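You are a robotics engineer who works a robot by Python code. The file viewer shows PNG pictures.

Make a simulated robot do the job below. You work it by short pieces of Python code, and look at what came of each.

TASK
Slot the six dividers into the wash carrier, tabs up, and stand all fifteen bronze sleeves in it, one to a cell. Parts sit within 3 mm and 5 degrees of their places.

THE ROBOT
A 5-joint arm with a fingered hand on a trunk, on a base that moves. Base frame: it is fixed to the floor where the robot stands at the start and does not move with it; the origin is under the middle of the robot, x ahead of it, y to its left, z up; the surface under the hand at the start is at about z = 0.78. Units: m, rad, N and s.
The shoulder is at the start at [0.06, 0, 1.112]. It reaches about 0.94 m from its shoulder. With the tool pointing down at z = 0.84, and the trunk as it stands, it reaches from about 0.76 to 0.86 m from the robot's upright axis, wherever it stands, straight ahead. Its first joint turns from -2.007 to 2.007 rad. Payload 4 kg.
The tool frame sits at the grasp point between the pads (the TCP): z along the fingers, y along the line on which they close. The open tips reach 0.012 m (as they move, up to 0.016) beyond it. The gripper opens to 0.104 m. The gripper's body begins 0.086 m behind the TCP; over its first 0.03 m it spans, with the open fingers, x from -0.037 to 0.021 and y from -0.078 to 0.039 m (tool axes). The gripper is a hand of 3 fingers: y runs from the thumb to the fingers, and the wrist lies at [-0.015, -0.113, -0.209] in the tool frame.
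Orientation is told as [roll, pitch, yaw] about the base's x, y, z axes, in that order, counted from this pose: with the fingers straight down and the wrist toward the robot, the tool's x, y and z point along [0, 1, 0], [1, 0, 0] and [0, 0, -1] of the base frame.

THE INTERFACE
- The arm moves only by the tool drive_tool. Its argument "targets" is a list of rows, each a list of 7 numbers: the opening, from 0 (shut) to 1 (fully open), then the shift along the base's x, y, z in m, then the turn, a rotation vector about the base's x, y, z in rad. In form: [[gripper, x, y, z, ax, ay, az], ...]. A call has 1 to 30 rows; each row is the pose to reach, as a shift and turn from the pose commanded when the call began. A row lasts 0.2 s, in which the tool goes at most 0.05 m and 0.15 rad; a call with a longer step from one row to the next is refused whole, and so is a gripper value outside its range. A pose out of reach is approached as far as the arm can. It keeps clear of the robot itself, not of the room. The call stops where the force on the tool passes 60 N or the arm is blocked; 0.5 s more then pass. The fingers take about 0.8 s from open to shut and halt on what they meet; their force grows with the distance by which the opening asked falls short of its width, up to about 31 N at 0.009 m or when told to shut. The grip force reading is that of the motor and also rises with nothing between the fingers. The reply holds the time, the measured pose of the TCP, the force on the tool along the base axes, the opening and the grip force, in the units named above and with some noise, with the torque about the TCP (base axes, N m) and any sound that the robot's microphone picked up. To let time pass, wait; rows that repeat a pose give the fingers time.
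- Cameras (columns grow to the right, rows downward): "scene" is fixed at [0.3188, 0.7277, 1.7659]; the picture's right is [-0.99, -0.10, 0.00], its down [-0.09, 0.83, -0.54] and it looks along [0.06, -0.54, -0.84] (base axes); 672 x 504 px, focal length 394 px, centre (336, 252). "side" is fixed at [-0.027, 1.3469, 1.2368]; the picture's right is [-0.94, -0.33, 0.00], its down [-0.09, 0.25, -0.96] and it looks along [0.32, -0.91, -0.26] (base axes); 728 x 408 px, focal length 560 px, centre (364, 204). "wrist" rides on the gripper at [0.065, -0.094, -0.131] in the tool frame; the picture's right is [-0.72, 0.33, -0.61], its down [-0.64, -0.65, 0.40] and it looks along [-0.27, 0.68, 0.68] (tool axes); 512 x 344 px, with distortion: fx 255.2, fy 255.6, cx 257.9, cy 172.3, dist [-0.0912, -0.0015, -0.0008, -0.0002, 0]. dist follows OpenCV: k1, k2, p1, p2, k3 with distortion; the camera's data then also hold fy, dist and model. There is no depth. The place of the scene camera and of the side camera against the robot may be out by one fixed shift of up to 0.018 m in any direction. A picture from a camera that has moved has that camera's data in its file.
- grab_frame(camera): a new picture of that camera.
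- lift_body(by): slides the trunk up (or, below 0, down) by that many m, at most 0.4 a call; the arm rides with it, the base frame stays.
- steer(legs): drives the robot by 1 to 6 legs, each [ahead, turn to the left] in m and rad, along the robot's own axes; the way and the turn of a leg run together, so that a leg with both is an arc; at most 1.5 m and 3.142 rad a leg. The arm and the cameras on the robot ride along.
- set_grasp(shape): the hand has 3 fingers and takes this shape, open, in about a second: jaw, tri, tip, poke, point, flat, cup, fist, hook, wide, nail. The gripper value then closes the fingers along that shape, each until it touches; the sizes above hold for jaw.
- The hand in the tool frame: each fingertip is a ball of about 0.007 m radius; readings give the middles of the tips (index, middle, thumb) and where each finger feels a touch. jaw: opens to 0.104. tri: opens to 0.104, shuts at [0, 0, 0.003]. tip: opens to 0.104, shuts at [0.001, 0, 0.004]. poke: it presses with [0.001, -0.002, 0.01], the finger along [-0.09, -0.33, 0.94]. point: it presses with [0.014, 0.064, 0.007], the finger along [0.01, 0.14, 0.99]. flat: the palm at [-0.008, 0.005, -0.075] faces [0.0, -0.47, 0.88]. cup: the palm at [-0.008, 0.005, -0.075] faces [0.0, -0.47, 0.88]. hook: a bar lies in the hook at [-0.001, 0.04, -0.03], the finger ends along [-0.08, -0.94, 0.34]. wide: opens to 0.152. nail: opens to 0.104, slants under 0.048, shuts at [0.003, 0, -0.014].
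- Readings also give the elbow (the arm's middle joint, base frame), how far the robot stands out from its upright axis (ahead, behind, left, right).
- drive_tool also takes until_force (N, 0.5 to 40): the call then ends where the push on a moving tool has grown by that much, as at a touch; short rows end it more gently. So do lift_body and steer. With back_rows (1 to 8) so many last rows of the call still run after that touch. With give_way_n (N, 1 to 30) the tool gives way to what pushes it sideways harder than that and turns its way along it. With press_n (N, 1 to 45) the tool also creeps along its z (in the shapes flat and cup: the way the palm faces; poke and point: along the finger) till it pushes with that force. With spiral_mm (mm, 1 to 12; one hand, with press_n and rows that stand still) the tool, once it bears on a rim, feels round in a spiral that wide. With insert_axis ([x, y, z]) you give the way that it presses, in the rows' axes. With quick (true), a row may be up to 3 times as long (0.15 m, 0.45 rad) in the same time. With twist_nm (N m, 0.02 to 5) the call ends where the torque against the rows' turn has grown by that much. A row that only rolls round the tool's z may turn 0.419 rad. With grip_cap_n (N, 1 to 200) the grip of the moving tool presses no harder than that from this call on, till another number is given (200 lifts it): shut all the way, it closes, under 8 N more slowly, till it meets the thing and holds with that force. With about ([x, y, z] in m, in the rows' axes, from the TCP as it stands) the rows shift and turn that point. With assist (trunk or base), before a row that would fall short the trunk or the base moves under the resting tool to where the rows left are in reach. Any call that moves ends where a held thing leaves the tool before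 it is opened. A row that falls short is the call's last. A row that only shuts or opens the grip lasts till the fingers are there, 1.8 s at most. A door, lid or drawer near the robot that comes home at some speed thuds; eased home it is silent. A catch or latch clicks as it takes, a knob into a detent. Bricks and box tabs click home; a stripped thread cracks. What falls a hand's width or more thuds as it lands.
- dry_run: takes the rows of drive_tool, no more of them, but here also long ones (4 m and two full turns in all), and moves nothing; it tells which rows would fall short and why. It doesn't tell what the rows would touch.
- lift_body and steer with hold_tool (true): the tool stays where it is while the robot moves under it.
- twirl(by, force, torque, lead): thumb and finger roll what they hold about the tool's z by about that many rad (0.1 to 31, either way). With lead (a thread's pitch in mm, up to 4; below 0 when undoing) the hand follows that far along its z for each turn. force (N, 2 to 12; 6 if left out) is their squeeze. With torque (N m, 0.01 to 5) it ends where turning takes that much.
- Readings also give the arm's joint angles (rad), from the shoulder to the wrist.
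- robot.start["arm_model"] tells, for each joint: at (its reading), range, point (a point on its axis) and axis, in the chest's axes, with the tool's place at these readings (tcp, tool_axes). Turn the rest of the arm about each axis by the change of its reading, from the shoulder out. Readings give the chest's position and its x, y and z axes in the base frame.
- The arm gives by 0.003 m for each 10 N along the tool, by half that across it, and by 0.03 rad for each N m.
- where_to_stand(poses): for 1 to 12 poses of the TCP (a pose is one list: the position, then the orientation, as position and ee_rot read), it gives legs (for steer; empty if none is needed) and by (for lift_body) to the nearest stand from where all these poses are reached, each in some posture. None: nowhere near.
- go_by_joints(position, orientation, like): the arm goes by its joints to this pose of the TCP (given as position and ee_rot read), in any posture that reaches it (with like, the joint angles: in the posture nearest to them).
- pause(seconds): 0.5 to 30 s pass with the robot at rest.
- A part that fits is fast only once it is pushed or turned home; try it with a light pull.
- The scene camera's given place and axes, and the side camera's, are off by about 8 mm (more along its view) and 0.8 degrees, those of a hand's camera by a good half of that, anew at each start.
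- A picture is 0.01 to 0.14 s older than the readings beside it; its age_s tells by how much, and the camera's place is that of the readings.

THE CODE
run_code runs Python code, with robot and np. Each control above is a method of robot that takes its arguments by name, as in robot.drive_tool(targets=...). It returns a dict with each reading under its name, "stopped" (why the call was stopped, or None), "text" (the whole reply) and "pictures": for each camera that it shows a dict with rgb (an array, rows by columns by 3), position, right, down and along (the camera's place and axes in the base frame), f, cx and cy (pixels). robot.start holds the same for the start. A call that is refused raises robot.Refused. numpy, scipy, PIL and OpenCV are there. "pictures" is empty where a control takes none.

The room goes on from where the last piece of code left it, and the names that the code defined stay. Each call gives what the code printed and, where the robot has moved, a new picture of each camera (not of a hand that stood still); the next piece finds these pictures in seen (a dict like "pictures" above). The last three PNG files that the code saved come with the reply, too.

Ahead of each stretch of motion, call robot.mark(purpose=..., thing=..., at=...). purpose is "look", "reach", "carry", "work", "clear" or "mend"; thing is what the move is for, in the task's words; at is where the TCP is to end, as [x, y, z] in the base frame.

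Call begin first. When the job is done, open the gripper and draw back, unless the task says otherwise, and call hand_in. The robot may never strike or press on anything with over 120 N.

Request:
begin()

```text
The code runs in /workdir/runs/start0.
time: 0.0
position: [0.5869, -0.3332, 1.0192]
ee_rot: [0.008, -0.001, -0.596]
wrist_force: [0.2, 0.0, 0.9]
moment: [0.05, 0.03, 0.0]
grip_width: 0.1037
grip_force: 0.1
shape: jaw
fingertips: [[0.0057, 0.0582, 0.003], [-0.0111, 0.0594, 0.0046], [0.0002, -0.0597, 0.002]]
joint angles: [0.586, 0.492, 0.0, 1.663, 0.0, 0.34, 0.01]
elbow: [0.2213, -0.105, 1.3918]
trunk travel left (down, up): [-0.625, 0.365]
robot x, y, heading: [-0.0012, 0.0021, 0.007]
stands out: [0.651, 0.286, 0.326, 0.391]
chest position: [-0.0003, 0.001, 1.1124]
chest axes: [[1.0, 0.0, 0.0], [0.0, 1.0, 0.0], [0.0, 0.0, 1.0]]
at 0 s; pictures: scene, wrist, side
```

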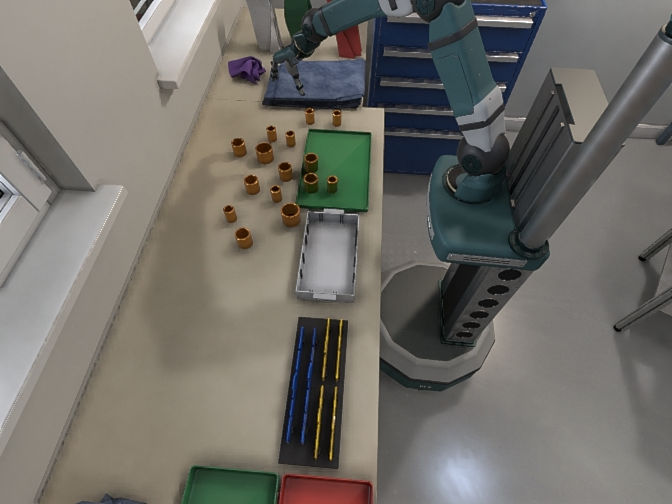

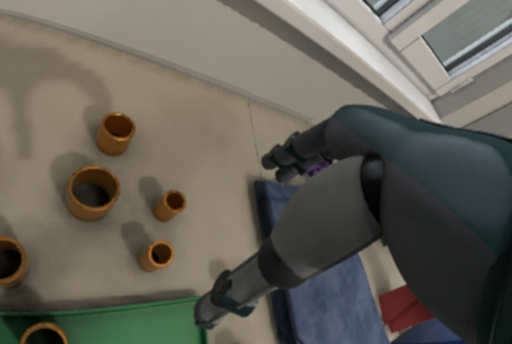

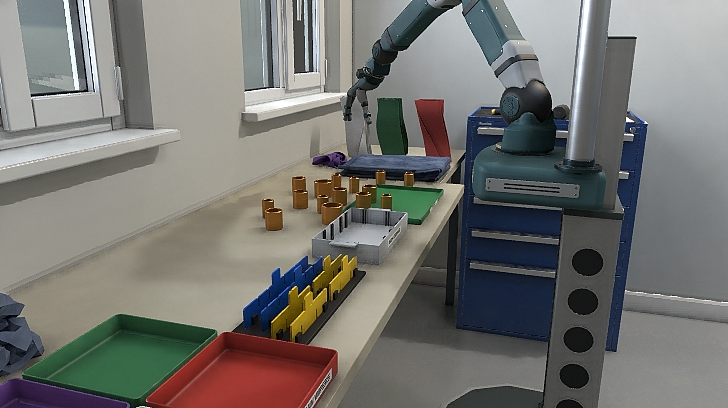

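```python
import numpy as np, cv2
from PIL import Image
s=robot.start
for k,v in s.items():
    if k not in('pictures','text'): print(k,v)
for n,p in s['pictures'].items():
    print(n,{k:v for k,v in p.items() if k!='rgb'})
def crop(p,box,k,name):
    im=Image.fromarray(p['rgb'] if isinstance(p,dict) else p).crop(box); im=im.resize((im.width*k,im.height*k),Image.BICUBIC); im.save(name)
P0=s['pictures']
crop(P0['scene'],(210,95,390,315),5,'a.png')
crop(P0['scene'],(260,300,380,480),6,'b.png')
crop(P0['side'],(220,160,460,360),5,'c.png')
```

```text
stopped None
time 0.0
position [0.5869, -0.3332, 1.0192]
ee_rot [0.008, -0.001, -0.596]
wrist_force [0.2, 0.0, 0.9]
moment [0.05, 0.03, 0.0]
grip_width 0.1037
grip_force 0.1
shape jaw
fingertips [[0.0057, 0.0582, 0.003], [-0.0111, 0.0594, 0.0046], [0.0002, -0.0597, 0.002]]
joint angles [0.586, 0.492, 0.0, 1.663, 0.0, 0.34, 0.01]
elbow [0.2213, -0.105, 1.3918]
trunk travel left (down, up) [-0.625, 0.365]
robot x, y, heading [-0.0012, 0.0021, 0.007]
stands out [0.651, 0.286, 0.326, 0.391]
chest position [-0.0003, 0.001, 1.1124]
chest axes [[1.0, 0.0, 0.0], [0.0, 1.0, 0.0], [0.0, 0.0, 1.0]]
arm_model {'at': [0.58643, 0.49288, 0.0, 1.66312, 0.0, 0.33982, 0.011], 'range': [[-1.95477, 1.95477], [-0.31416, 2.70526], [0.0, 0.0], [0.03491, 2.56563], [0.0, 0.0], [-2.00713, 2.00713], [-3.00197, 3.00197]], 'point': [[0.06, 0.0, -0.0999], [0.06, 0.0, 0.0001], [0.1001, -0.0266, 0.0898], [0.2211, -0.1071, 0.2814], [0.3171, -0.1708, 0.2498], [0.4845, -0.2821, 0.1166], [0.5196, -0.3054, 0.0607]], 'axis': [[0.0, 0.0, -1.0], [0.5534, 0.8329, 0.0], [0.0, 0.0, 0.0], [0.5534, 0.8329, 0.0], [0.0, 0.0, 0.0], [0.5534, 0.8329, 0.0], [0.5013, -0.3331, -0.7986]], 'slides': [False, False, False, False, False, False, False], 'tcp': [0.5878, -0.3321, -0.0925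], 'tool_axes': [[0.5607, 0.828, 0.0066], [0.828, -0.5607, 0.0], [0.0037, 0.0055, -1.0]]}
scene {'position': array([0.3188, 0.7277, 1.7659]), 'right': array([-0.9947, -0.1028,  0.    ]), 'down': array([-0.0862,  0.8343, -0.5446]), 'along': array([ 0.056 , -0.5417, -0.8387]), 'f': 393.5, 'cx': 336.0, 'cy': 252.0, 'age_s': 0.106}
wrist {'position': array([ 0.5466, -0.2269,  1.151 ]), 'right': array([-0.1372, -0.7817,  0.6084]), 'down': array([-0.8983, -0.1606, -0.4089]), 'along': array([ 0.4174, -0.6026, -0.6801]), 'f': 255.2, 'cx': 257.9, 'cy': 172.3, 'fy': 255.6, 'dist': array([-0.0912, -0.0015, -0.0008, -0.0002,  0.    ]), 'model': 'radial', 'age_s': 0.1}
side {'position': array([-0.027 ,  1.3469,  1.2368]), 'right': array([-0.9443, -0.3291,  0.    ]), 'down': array([-0.0865,  0.2482, -0.9648]), 'along': array([ 0.3175, -0.9111, -0.2628]), 'f': 560.5, 'cx': 364.0, 'cy': 204.0, 'age_s': 0.091}
at 0 s; pictures: a.png, b.png, c.png
```

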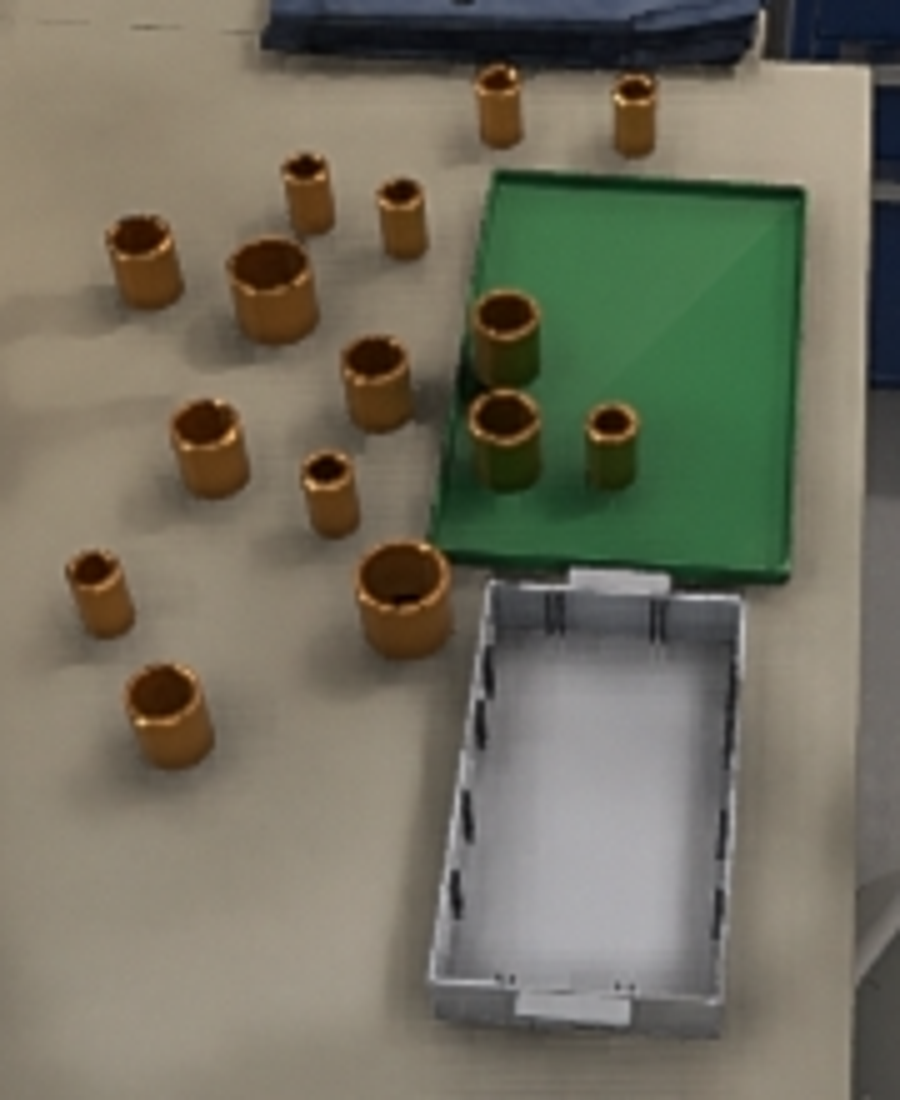

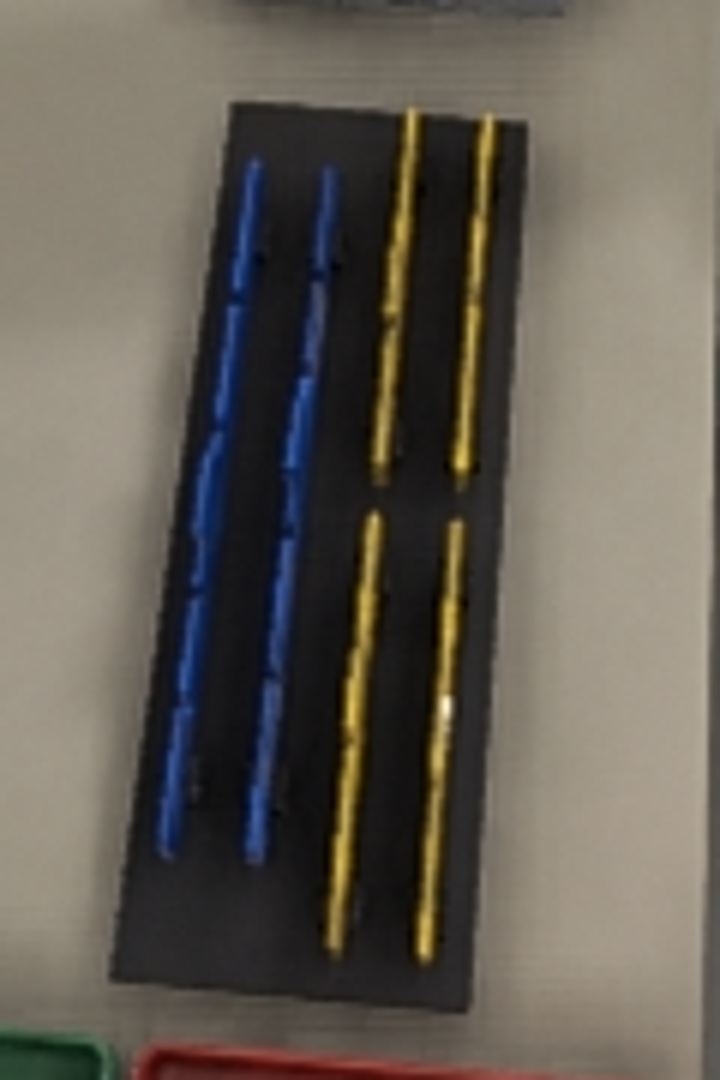

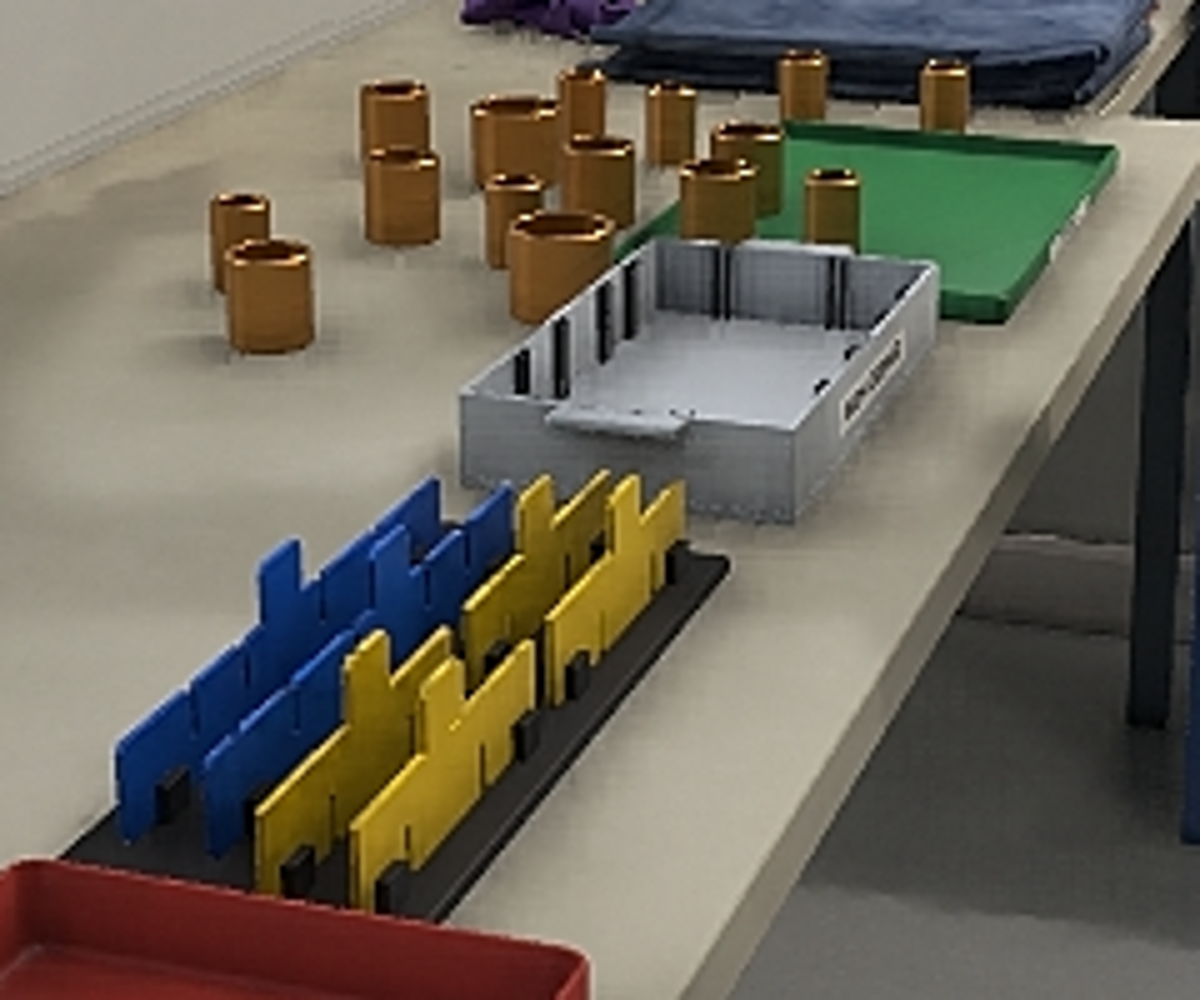

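```python
def avg(cam,n=12):
    fs=[]
    for i in range(n):
        r=robot.grab_frame(camera=cam)
        p=r['pictures'][cam]; fs.append(p['rgb'].astype(np.float32))
    q=dict(p); q['f32']=np.mean(fs,0); q['rgb']=np.clip(q['f32']+.5,0,255).astype(np.uint8); q['std']=np.std(fs,0).mean(); q['r']={k:v for k,v in r.items() if k not in ('pictures',)}
    return q
SC=avg('scene',16); SD=avg('side',16); W0=avg('wrist',8)
print(SC['std'],SD['std'],W0['std'],SC['r'])
def crop(p,box,k,name,gam=1.0,grid=0):
    a=p['f32'] if (isinstance(p,dict) and 'f32' in p) else (p['rgb'] if isinstance(p,dict) else p).astype(np.float32)
    x0,y0,x1,y1=box
    a=a[y0:y1,x0:x1]
    a=cv2.resize(a,None,fx=k,fy=k,interpolation=cv2.INTER_LANCZOS4)
    a=(np.clip(a/255,0,1)**gam*255).astype(np.uint8).copy()
    if grid:
        for x in range((x0+grid-1)//grid*grid,x1,grid):
            X=int((x-x0+.5)*k); cv2.line(a,(X,0),(X,8),(255,0,0),1); cv2.putText(a,str(x),(X-10,20),0,.4,(255,0,0),1)
        for y in range((y0+grid-1)//grid*grid,y1,grid):
            Y=int((y-y0+.5)*k); cv2.line(a,(0,Y),(8,Y),(255,0,0),1); cv2.putText(a,str(y),(10,Y+4),0,.4,(255,0,0),1)
    if name: Image.fromarray(a).save(name)
    return a
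crop(SC,(285,200,370,310),10,'a.png',grid=10)
crop(SD,(230,245,375,350),9,'b.png',gam=.8,grid=10)
crop(SD,(300,195,420,275),10,'c.png',grid=10)
```

```text
0.7309006 0.7816652 5.4531283 {'stopped': None, 'text': 'taken', 'taken': ''}
at 0 s; pictures: a.png, b.png, c.png
```

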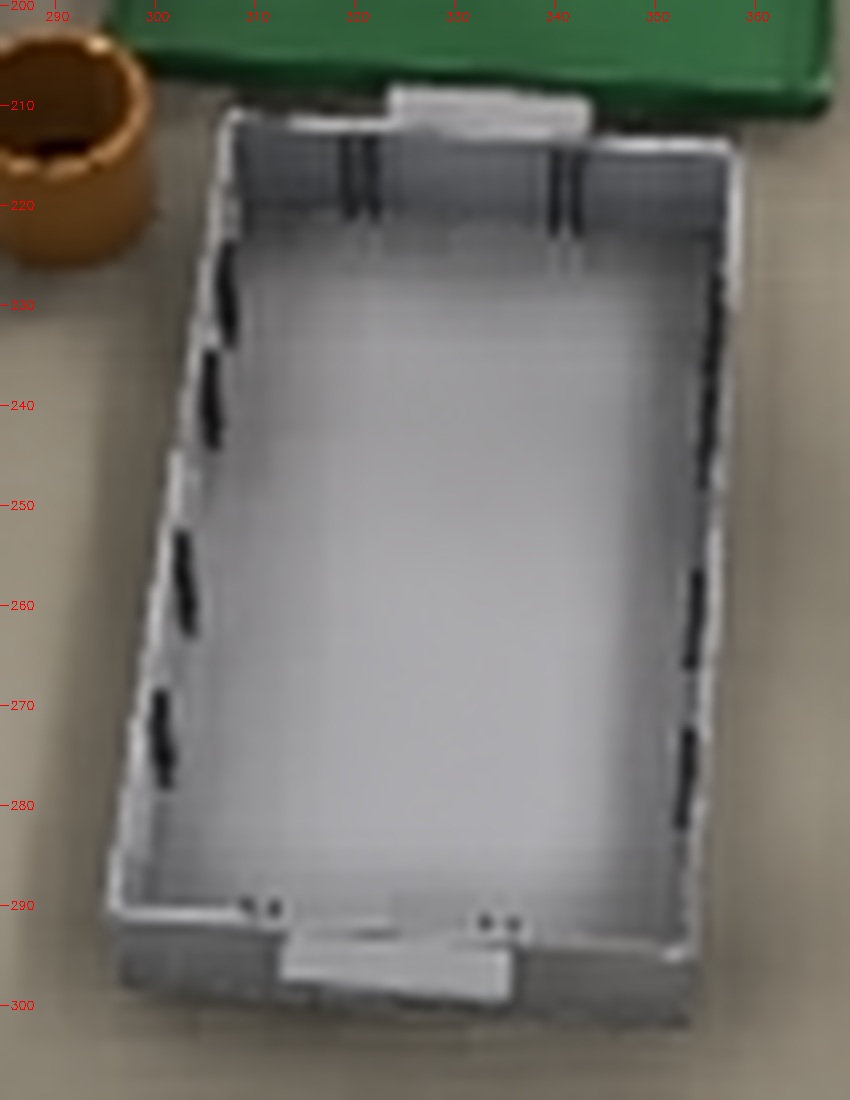

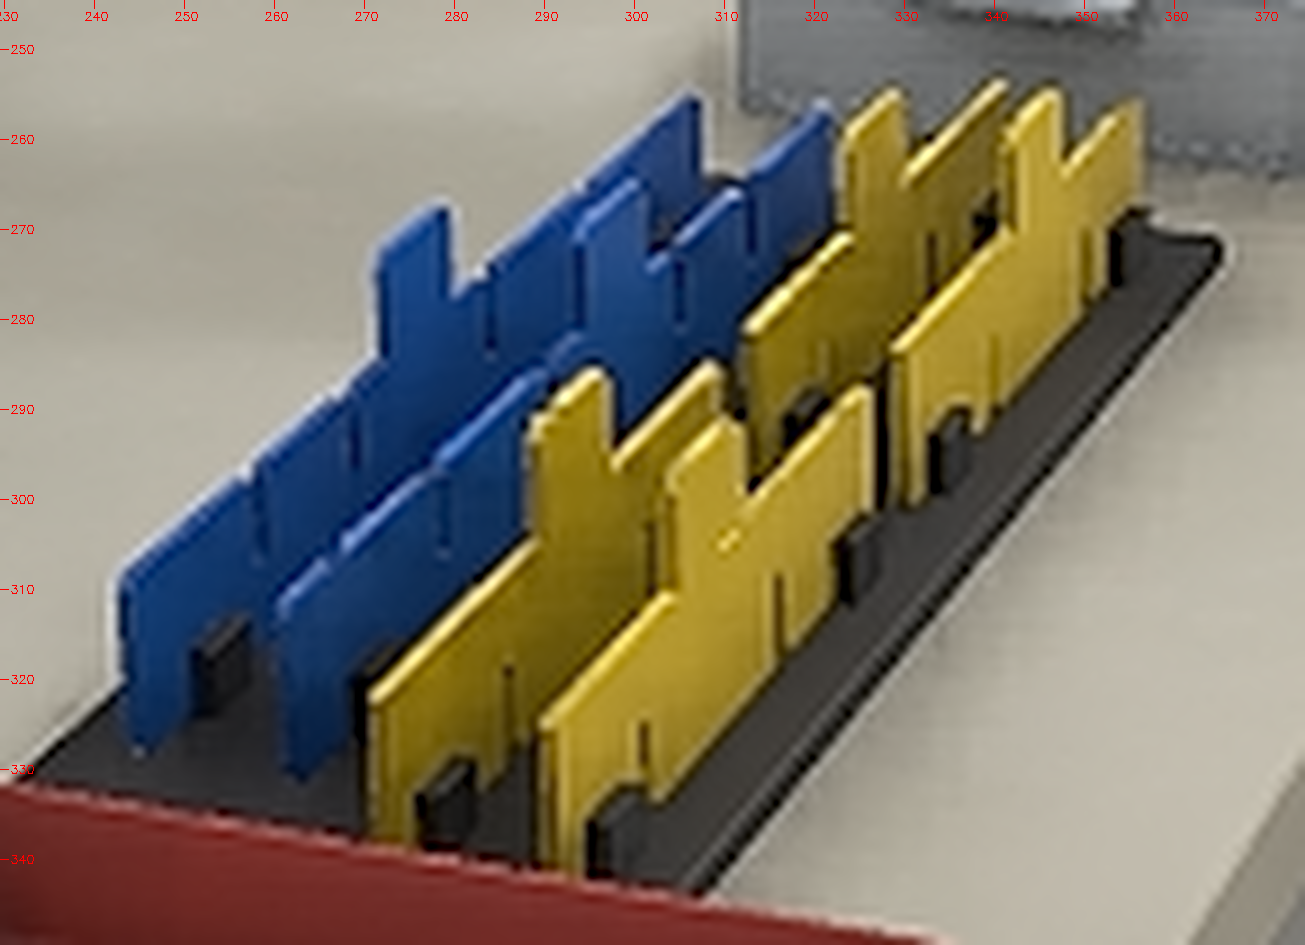

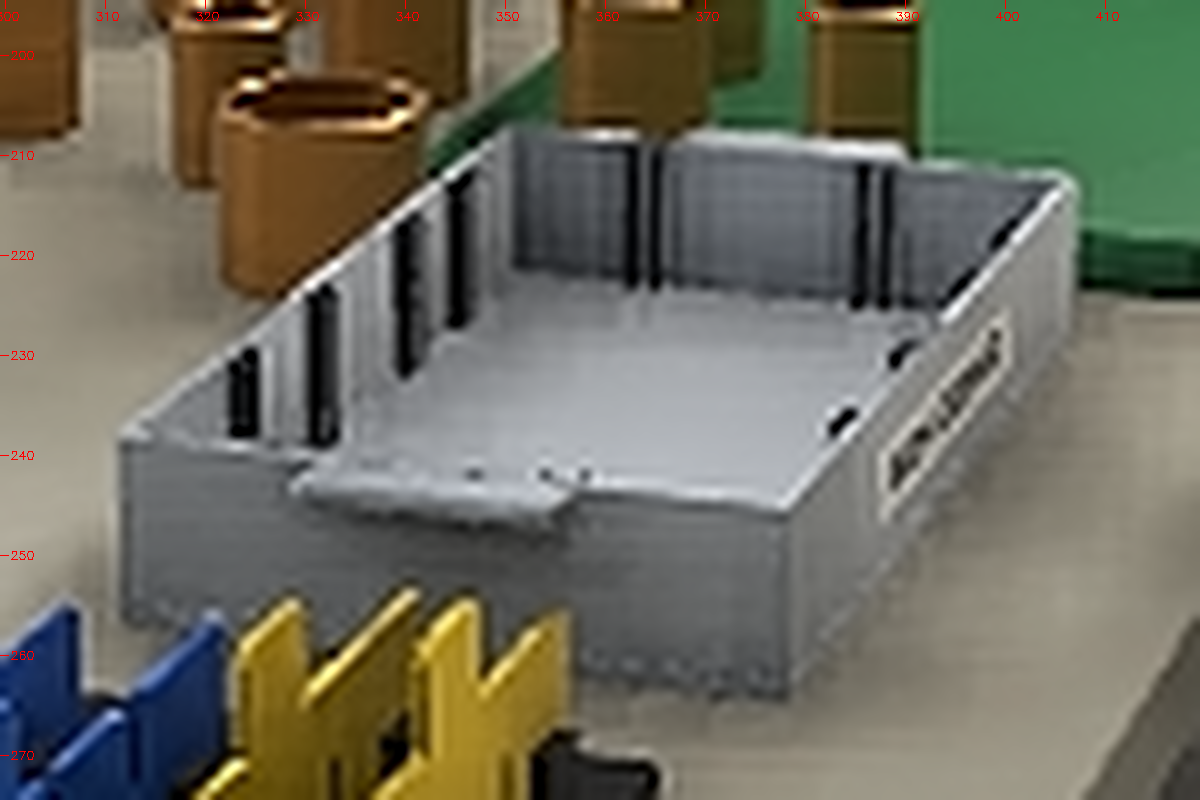

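```python
from scipy.spatial.transform import Rotation as Rot
from scipy.optimize import least_squares
np.set_printoptions(precision=4,suppress=True,linewidth=160)
def camR(p): 
    M=np.array([p['right'],p['down'],p['along']]); U,_,V=np.linalg.svd(M); return U@V
def proj(p,X):
    X=np.atleast_2d(X); c=(X-p['position'])@camR(p).T
    x=c[:,0]/c[:,2]; y=c[:,1]/c[:,2]
    if 'dist' in p:
        k1,k2,p1,p2,k3=p['dist']; r2=x*x+y*y; g=1+k1*r2+k2*r2*r2+k3*r2**3
        x,y=x*g+2*p1*x*y+p2*(r2+2*x*x), y*g+p1*(r2+2*y*y)+2*p2*x*y
    return np.c_[p['f']*x+p['cx'],p.get('fy',p['f'])*y+p['cy']]
def ray(p,uv):
    uv=np.atleast_2d(np.array(uv,float))
    if 'dist' in p:
        K=np.array([[p['f'],0,p['cx']],[0,p['fy'],p['cy']],[0,0,1]])
        xy=cv2.undistortPointsIter(uv[:,None,:],K,np.array(p['dist']),None,None,(3,50,1e-9))[:,0]
    else: xy=(uv-[p['cx'],p['cy']])/p['f']
    d=np.c_[xy,np.ones(len(xy))]@camR(p); return d/np.linalg.norm(d,axis=1)[:,None]
def onz(p,uv,z):
    d=ray(p,uv); return p['position']+d*((z-p['position'][2])/d[:,2])[:,None]
def tri(obs):
    A=np.zeros((3,3));b=np.zeros(3)
    for p,uv in obs:
        d=ray(p,uv)[0]; M=np.eye(3)-np.outer(d,d); A+=M;b+=M@p['position']
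    X=np.linalg.solve(A,b); return X,[ (proj(p,X)[0]-uv).round(1) for p,uv in obs]
for a,b in [((307.7,211),(350.5,207.5)),((358,214),(406.5,212)),((353.2,294.7),(378,245.5)),((295.7,290.5),(311.5,238.3)),((296.3,298),(311.5,256.5)),((353,302),(378,264))]:
    print(tri([(SC,a),(SD,b)]))
crop(SC,(275,310,355,400),12,'a.png',grid=10,gam=.7)
crop(SC,(275,385,355,475),12,'b.png',grid=10,gam=.7)
crop(W0,(0,0,512,344),2,'c.png')
```

```text
(array([ 0.4836, -0.0136,  0.8316]), [array([-0.6,  0.2]), array([ 0.7, -0.1])])
(array([ 0.33  , -0.0176,  0.8324]), [array([-0.3,  0.1]), array([ 0.4, -0.1])])
(array([0.3221, 0.2532, 0.831 ]), [array([ 0., -0.]), array([-0.,  0.])])
(array([0.4763, 0.2574, 0.8317]), [array([-0.4,  0.1]), array([ 0.5, -0.1])])
(array([0.4778, 0.258 , 0.7882]), [array([-0.2,  0.1]), array([ 0.3, -0. ])])
(array([0.3212, 0.2541, 0.7887]), [array([-0.1,  0. ]), array([ 0.1, -0. ])])
at 0 s; pictures: a.png, b.png, c.png
```

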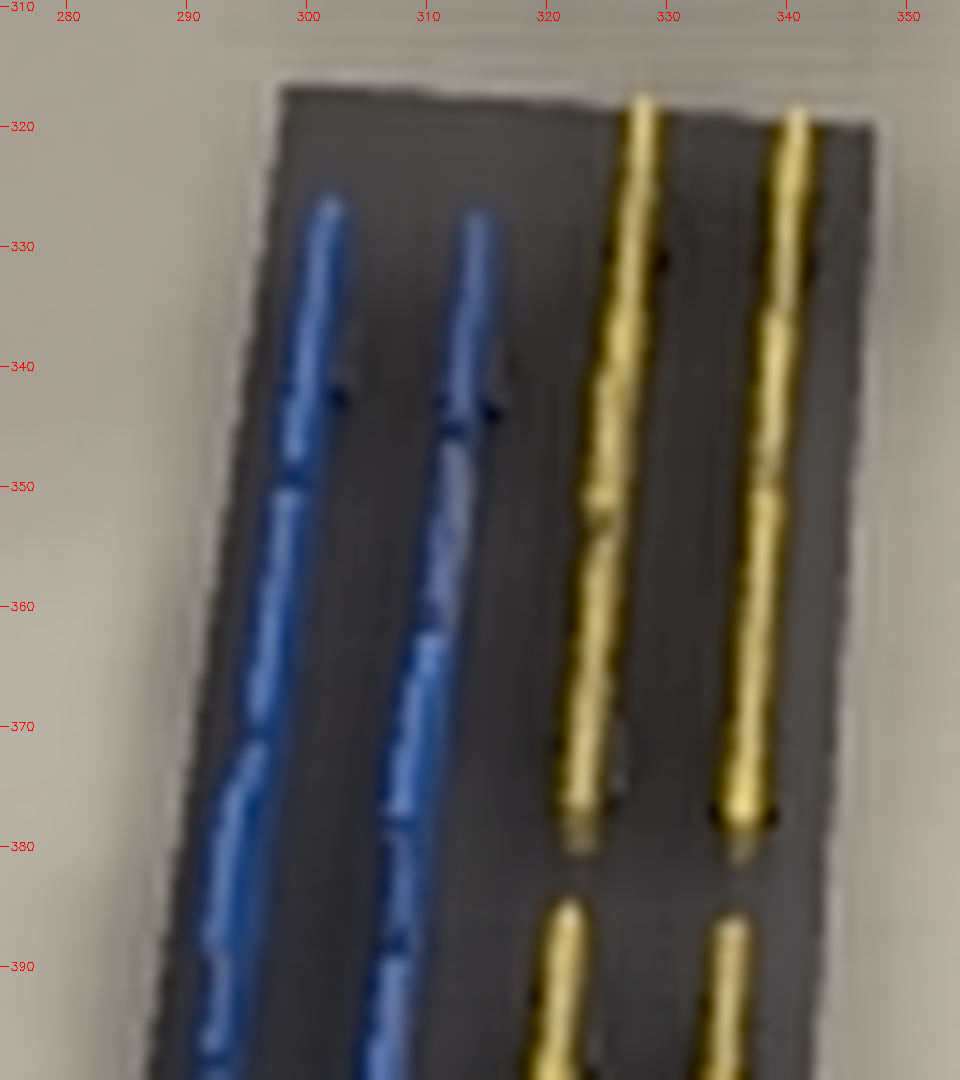

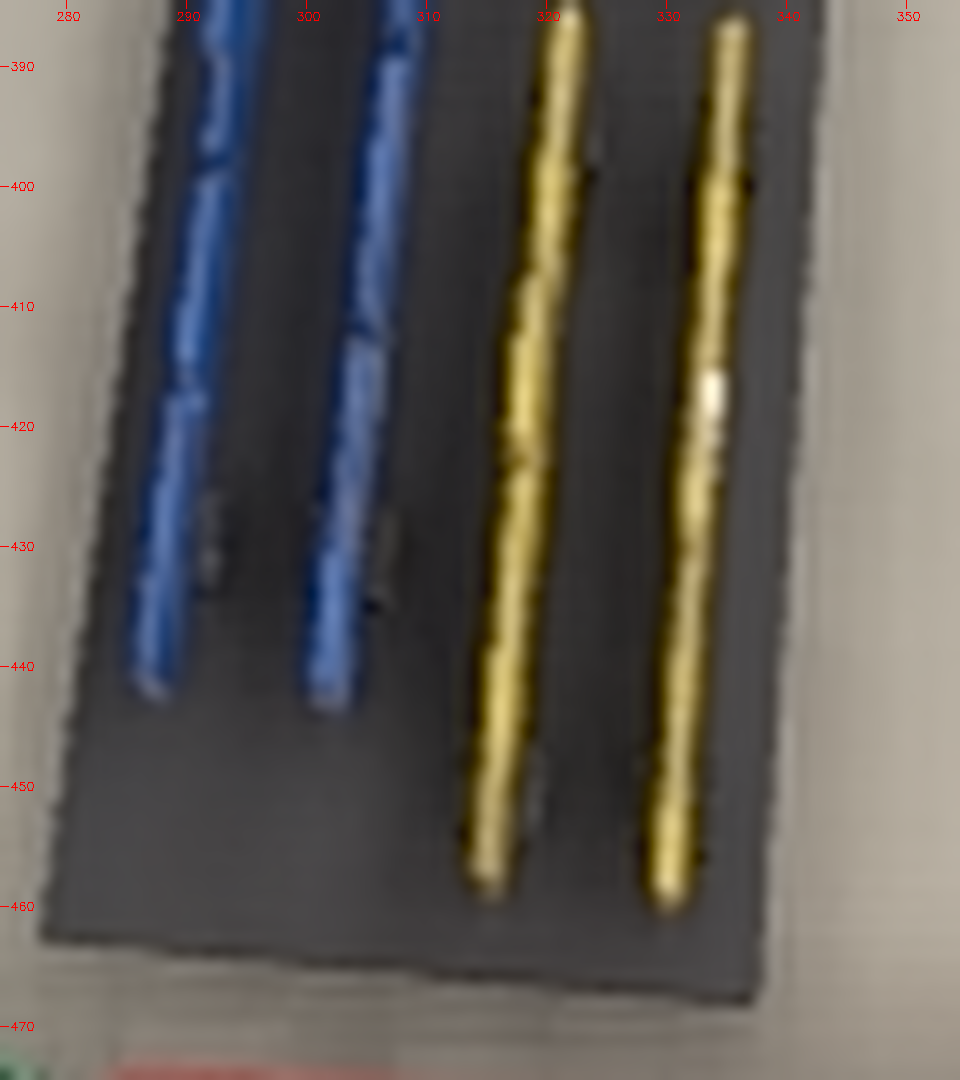

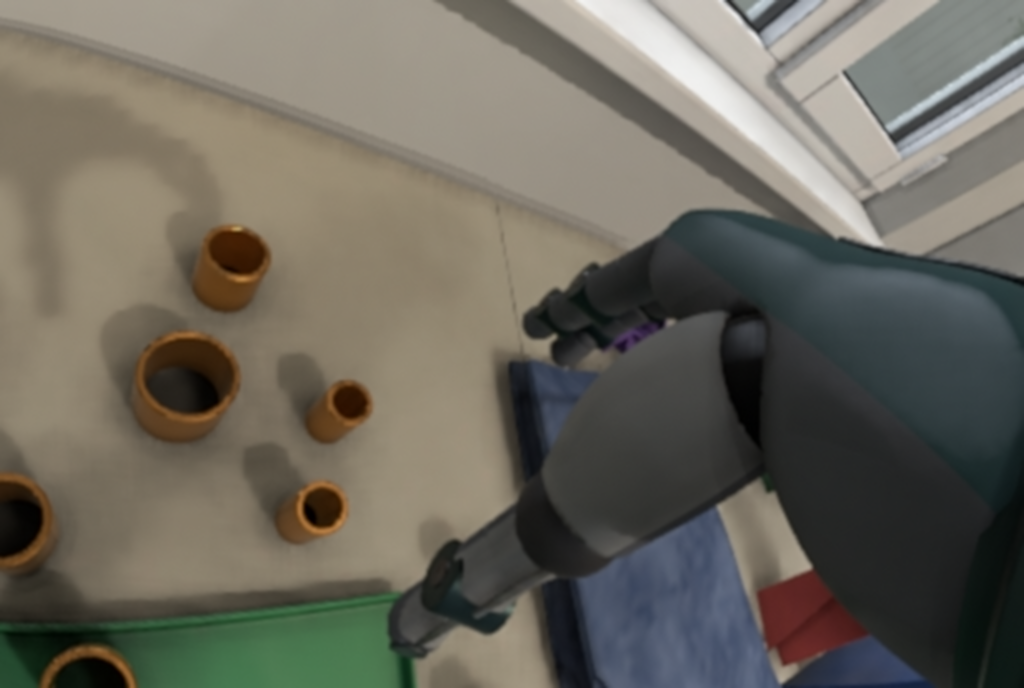

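```python
AM=robot.start['arm_model']
IDX=[0,1,3,5,6]
q0=np.array(AM['at'])[IDX]; AX=np.array(AM['axis'])[IDX]; AX/=np.linalg.norm(AX,axis=1)[:,None]; PT=np.array(AM['point'])[IDX]; RNG=np.array(AM['range'])[IDX]
R0t=np.array(AM['tool_axes']).T; U,_,V=np.linalg.svd(R0t); R0t=U@V; T0=np.array(AM['tcp'])
def fk(q,full=False):
    R=np.eye(3);t=np.zeros(3);pts=[]
    for i in range(5):
        pts.append(R@PT[i]+t)
        Ri=Rot.from_rotvec(AX[i]*(q[i]-q0[i])).as_matrix()
        t=R@(PT[i]-Ri@PT[i])+t; R=R@Ri
    if full: return R@T0+t,R@R0t,pts
    return R@T0+t,R@R0t
RD=np.array([[0,1,0],[1,0,0],[0,0,-1.]]).T
def e2R(e): return Rot.from_euler('xyz',e).as_matrix()@RD
def R2e(R): return Rot.from_matrix(R@RD.T).as_euler('xyz')
print(R2e(R0t), R0t.T@AX[4], R0t.T@(PT[3]-T0), R0t.T@(PT[4]-T0))
print(fk(np.zeros(5),True))
L=[]
for i in range(10):
    p=robot.grab_frame(camera='wrist')['pictures']['wrist']; L.append(np.r_[p['position'],p['right'],p['along']])
print(np.array(L))
print(robot.dry_run(targets=[[1,-0.2,0.12,0,0,0,0]])['text'])
print(robot.where_to_stand(poses=[[0.42,0.47,0.9,0,0,0]]))
for uv,z in [((528,243),1.02),((478,183),1.02),((432,160),1.0),((436,258),1.0),((548,262),1.0),((381,110),.78),((377,470),.78),((494,335),.2),((440,385),.2)]:
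    print(uv,onz(SC,uv,z))
```

```text
[ 0.0066  0.     -0.5952] [-0.      0.6019  0.7986] [-0.0151 -0.1136 -0.2092] [-0.0151 -0.0714 -0.1533]
(array([0.0952, 0.0151, 0.9295]), array([[ 0.    , -0.7986,  0.6018],
       [ 1.    ,  0.    , -0.    ],
       [ 0.    ,  0.6018,  0.7986]]), [array([ 0.06  ,  0.    , -0.0999]), array([0.06  , 0.    , 0.0001]), array([ 0.0973, -0.0001,  0.3395]), array([ 0.06  , -0.    ,  0.6941]), array([ 0.06  , -0.    ,  0.7641])])
[[ 0.5466 -0.2269  1.151  -0.1372 -0.7817  0.6084  0.4174 -0.6026 -0.6801]
 [ 0.5466 -0.2269  1.151  -0.1372 -0.7817  0.6084  0.4174 -0.6026 -0.6801]
 [ 0.5466 -0.2269  1.151  -0.1372 -0.7817  0.6084  0.4174 -0.6026 -0.6801]
 [ 0.5466 -0.2269  1.151  -0.1372 -0.7817  0.6084  0.4174 -0.6026 -0.6801]
 [ 0.5466 -0.2269  1.151  -0.1372 -0.7817  0.6084  0.4174 -0.6026 -0.6801]
 [ 0.5466 -0.2269  1.151  -0.1372 -0.7817  0.6084  0.4174 -0.6026 -0.6801]
 [ 0.5466 -0.2269  1.151  -0.1372 -0.7817  0.6084  0.4174 -0.6026 -0.6801]
 [ 0.5466 -0.2269  1.151  -0.1372 -0.7817  0.6084  0.4174 -0.6026 -0.6801]
 [ 0.5466 -0.2269  1.151  -0.1372 -0.7817  0.6084  0.4174 -0.6026 -0.6801]
 [ 0.5466 -0.2269  1.151  -0.1372 -0.7817  0.6084  0.4174 -0.6026 -0.6801]]
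every row is in reach
fingertips at the last pose, as now bent (base frame): [[0.439, -0.24, 1.016], [0.43, -0.254, 1.015], [0.339, -0.179, 1.017]]
{'stopped': None, 'text': 'legs: None\nby: None', 'legs': None, 'by': None, 'pictures': {}}
(528, 243) [[-0.067   0.1762  1.02  ]]
(478, 183) [[0.0299 0.     1.02  ]]
(432, 160) [[ 0.1395 -0.0925  1.    ]]
(436, 258) [[0.1397 0.2258 1.    ]]
(548, 262) [[-0.1143  0.2104  1.    ]]
(381, 110) [[ 0.2779 -0.5842  0.78  ]]
(377, 470) [[0.2363 0.6497 0.78  ]]
(494, 335) [[-0.275   0.0593  0.2   ]]
(440, 385) [[-0.0426  0.2885  0.2   ]]
at 0 s; pictures: scene, wrist, side
```

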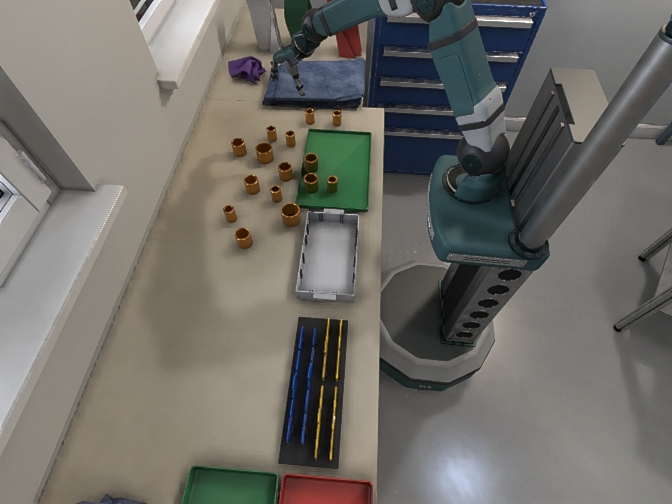

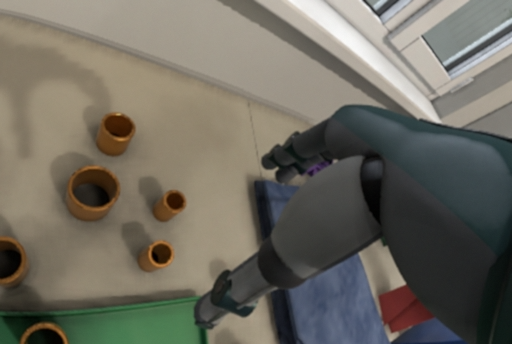

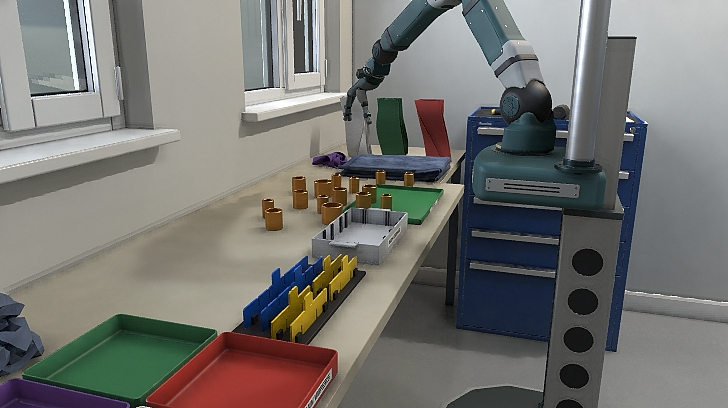

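```python
crop(SC,(215,100,350,180),9,'a.png',grid=10)
crop(SC,(215,170,350,255),9,'b.png',grid=10)
crop(SD,(255,165,420,240),8,'c.png',grid=10)
# guides at rim height
zt=0.8315
print('end far',onz(SC,[(319,213),(322,213),(339.8,214.3),(342.3,214.4)],zt))
print('end near',onz(SC,[(309,290),(311.8,290.4),(333,291.8),(335.8,292)],zt))
print('left',onz(SC,[(306.8,223.5),(305.5,234.5),(302.5,252.5),(300.3,268.5)],zt))
print('right',onz(SC,[(356,227),(354.2,256),(353.5,272)],zt))
for a,b in [((302,326),(306.3,255.3)),((314.2,327),(321,256)),((328.2,317.5),(340.5,254)),((341,318.3),(355.5,256)),((322,384.8),(308.5,285)),((335.3,386),(325,288)),((287,442.5),(243.5,309.5)),((301.7,443.5),(261,312)),((315,457),(271,321.7)),((330,459),(290.3,325)),((322.8,376),(313,281)),((336.4,377),(329.5,283))]:
    print(tri([(SC,a),(SD,b)]))
```

```text
end far [[ 0.4468 -0.0105  0.8315]
 [ 0.4378 -0.0114  0.8315]
 [ 0.3837 -0.012   0.8315]
 [ 0.3762 -0.0124  0.8315]]
end near [[0.4403 0.2517 0.8315]
 [0.4327 0.2521 0.8315]
 [0.3761 0.2504 0.8315]
 [0.3687 0.2502 0.8315]]
left [[0.4779 0.0327 0.8315]
 [0.4759 0.0728 0.8315]
 [0.4753 0.1356 0.8315]
 [0.4735 0.1882 0.8315]]
right [[0.3315 0.0306 0.8315]
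 [0.3289 0.1323 0.8315]
 [0.3268 0.1843 0.8315]]
(array([0.4448, 0.3539, 0.829 ]), [array([-0.3,  0.1]), array([ 0.4, -0. ])])
(array([0.4126, 0.3538, 0.8313]), [array([ 0., -0.]), array([-0.,  0.])])
(array([0.381 , 0.3239, 0.8291]), [array([-0.1,  0.1]), array([ 0.2, -0. ])])
(array([0.3482, 0.3223, 0.8281]), [array([-0.2,  0.1]), array([ 0.2, -0. ])])
(array([0.3763, 0.493 , 0.8293]), [array([-0.2,  0.1]), array([ 0.3, -0. ])])
(array([0.3449, 0.4919, 0.8275]), [array([-0.,  0.]), array([ 0.1, -0. ])])
(array([0.4352, 0.6211, 0.8301]), [array([ 0.4, -0.2]), array([-0.6,  0. ])])
(array([0.4035, 0.6199, 0.8302]), [array([ 0.3, -0.2]), array([-0.5,  0. ])])
(array([0.3722, 0.6429, 0.8294]), [array([ 0., -0.]), array([-0.1,  0. ])])
(array([0.3396, 0.643 , 0.8293]), [array([ 0.4, -0.2]), array([-0.5,  0. ])])
(array([0.3768, 0.4725, 0.8287]), [array([-0.1,  0.1]), array([ 0.2, -0. ])])
(array([0.3445, 0.4714, 0.8289]), [array([-0.1,  0. ]), array([ 0.1, -0. ])])
at 0 s; pictures: a.png, b.png, c.png
```

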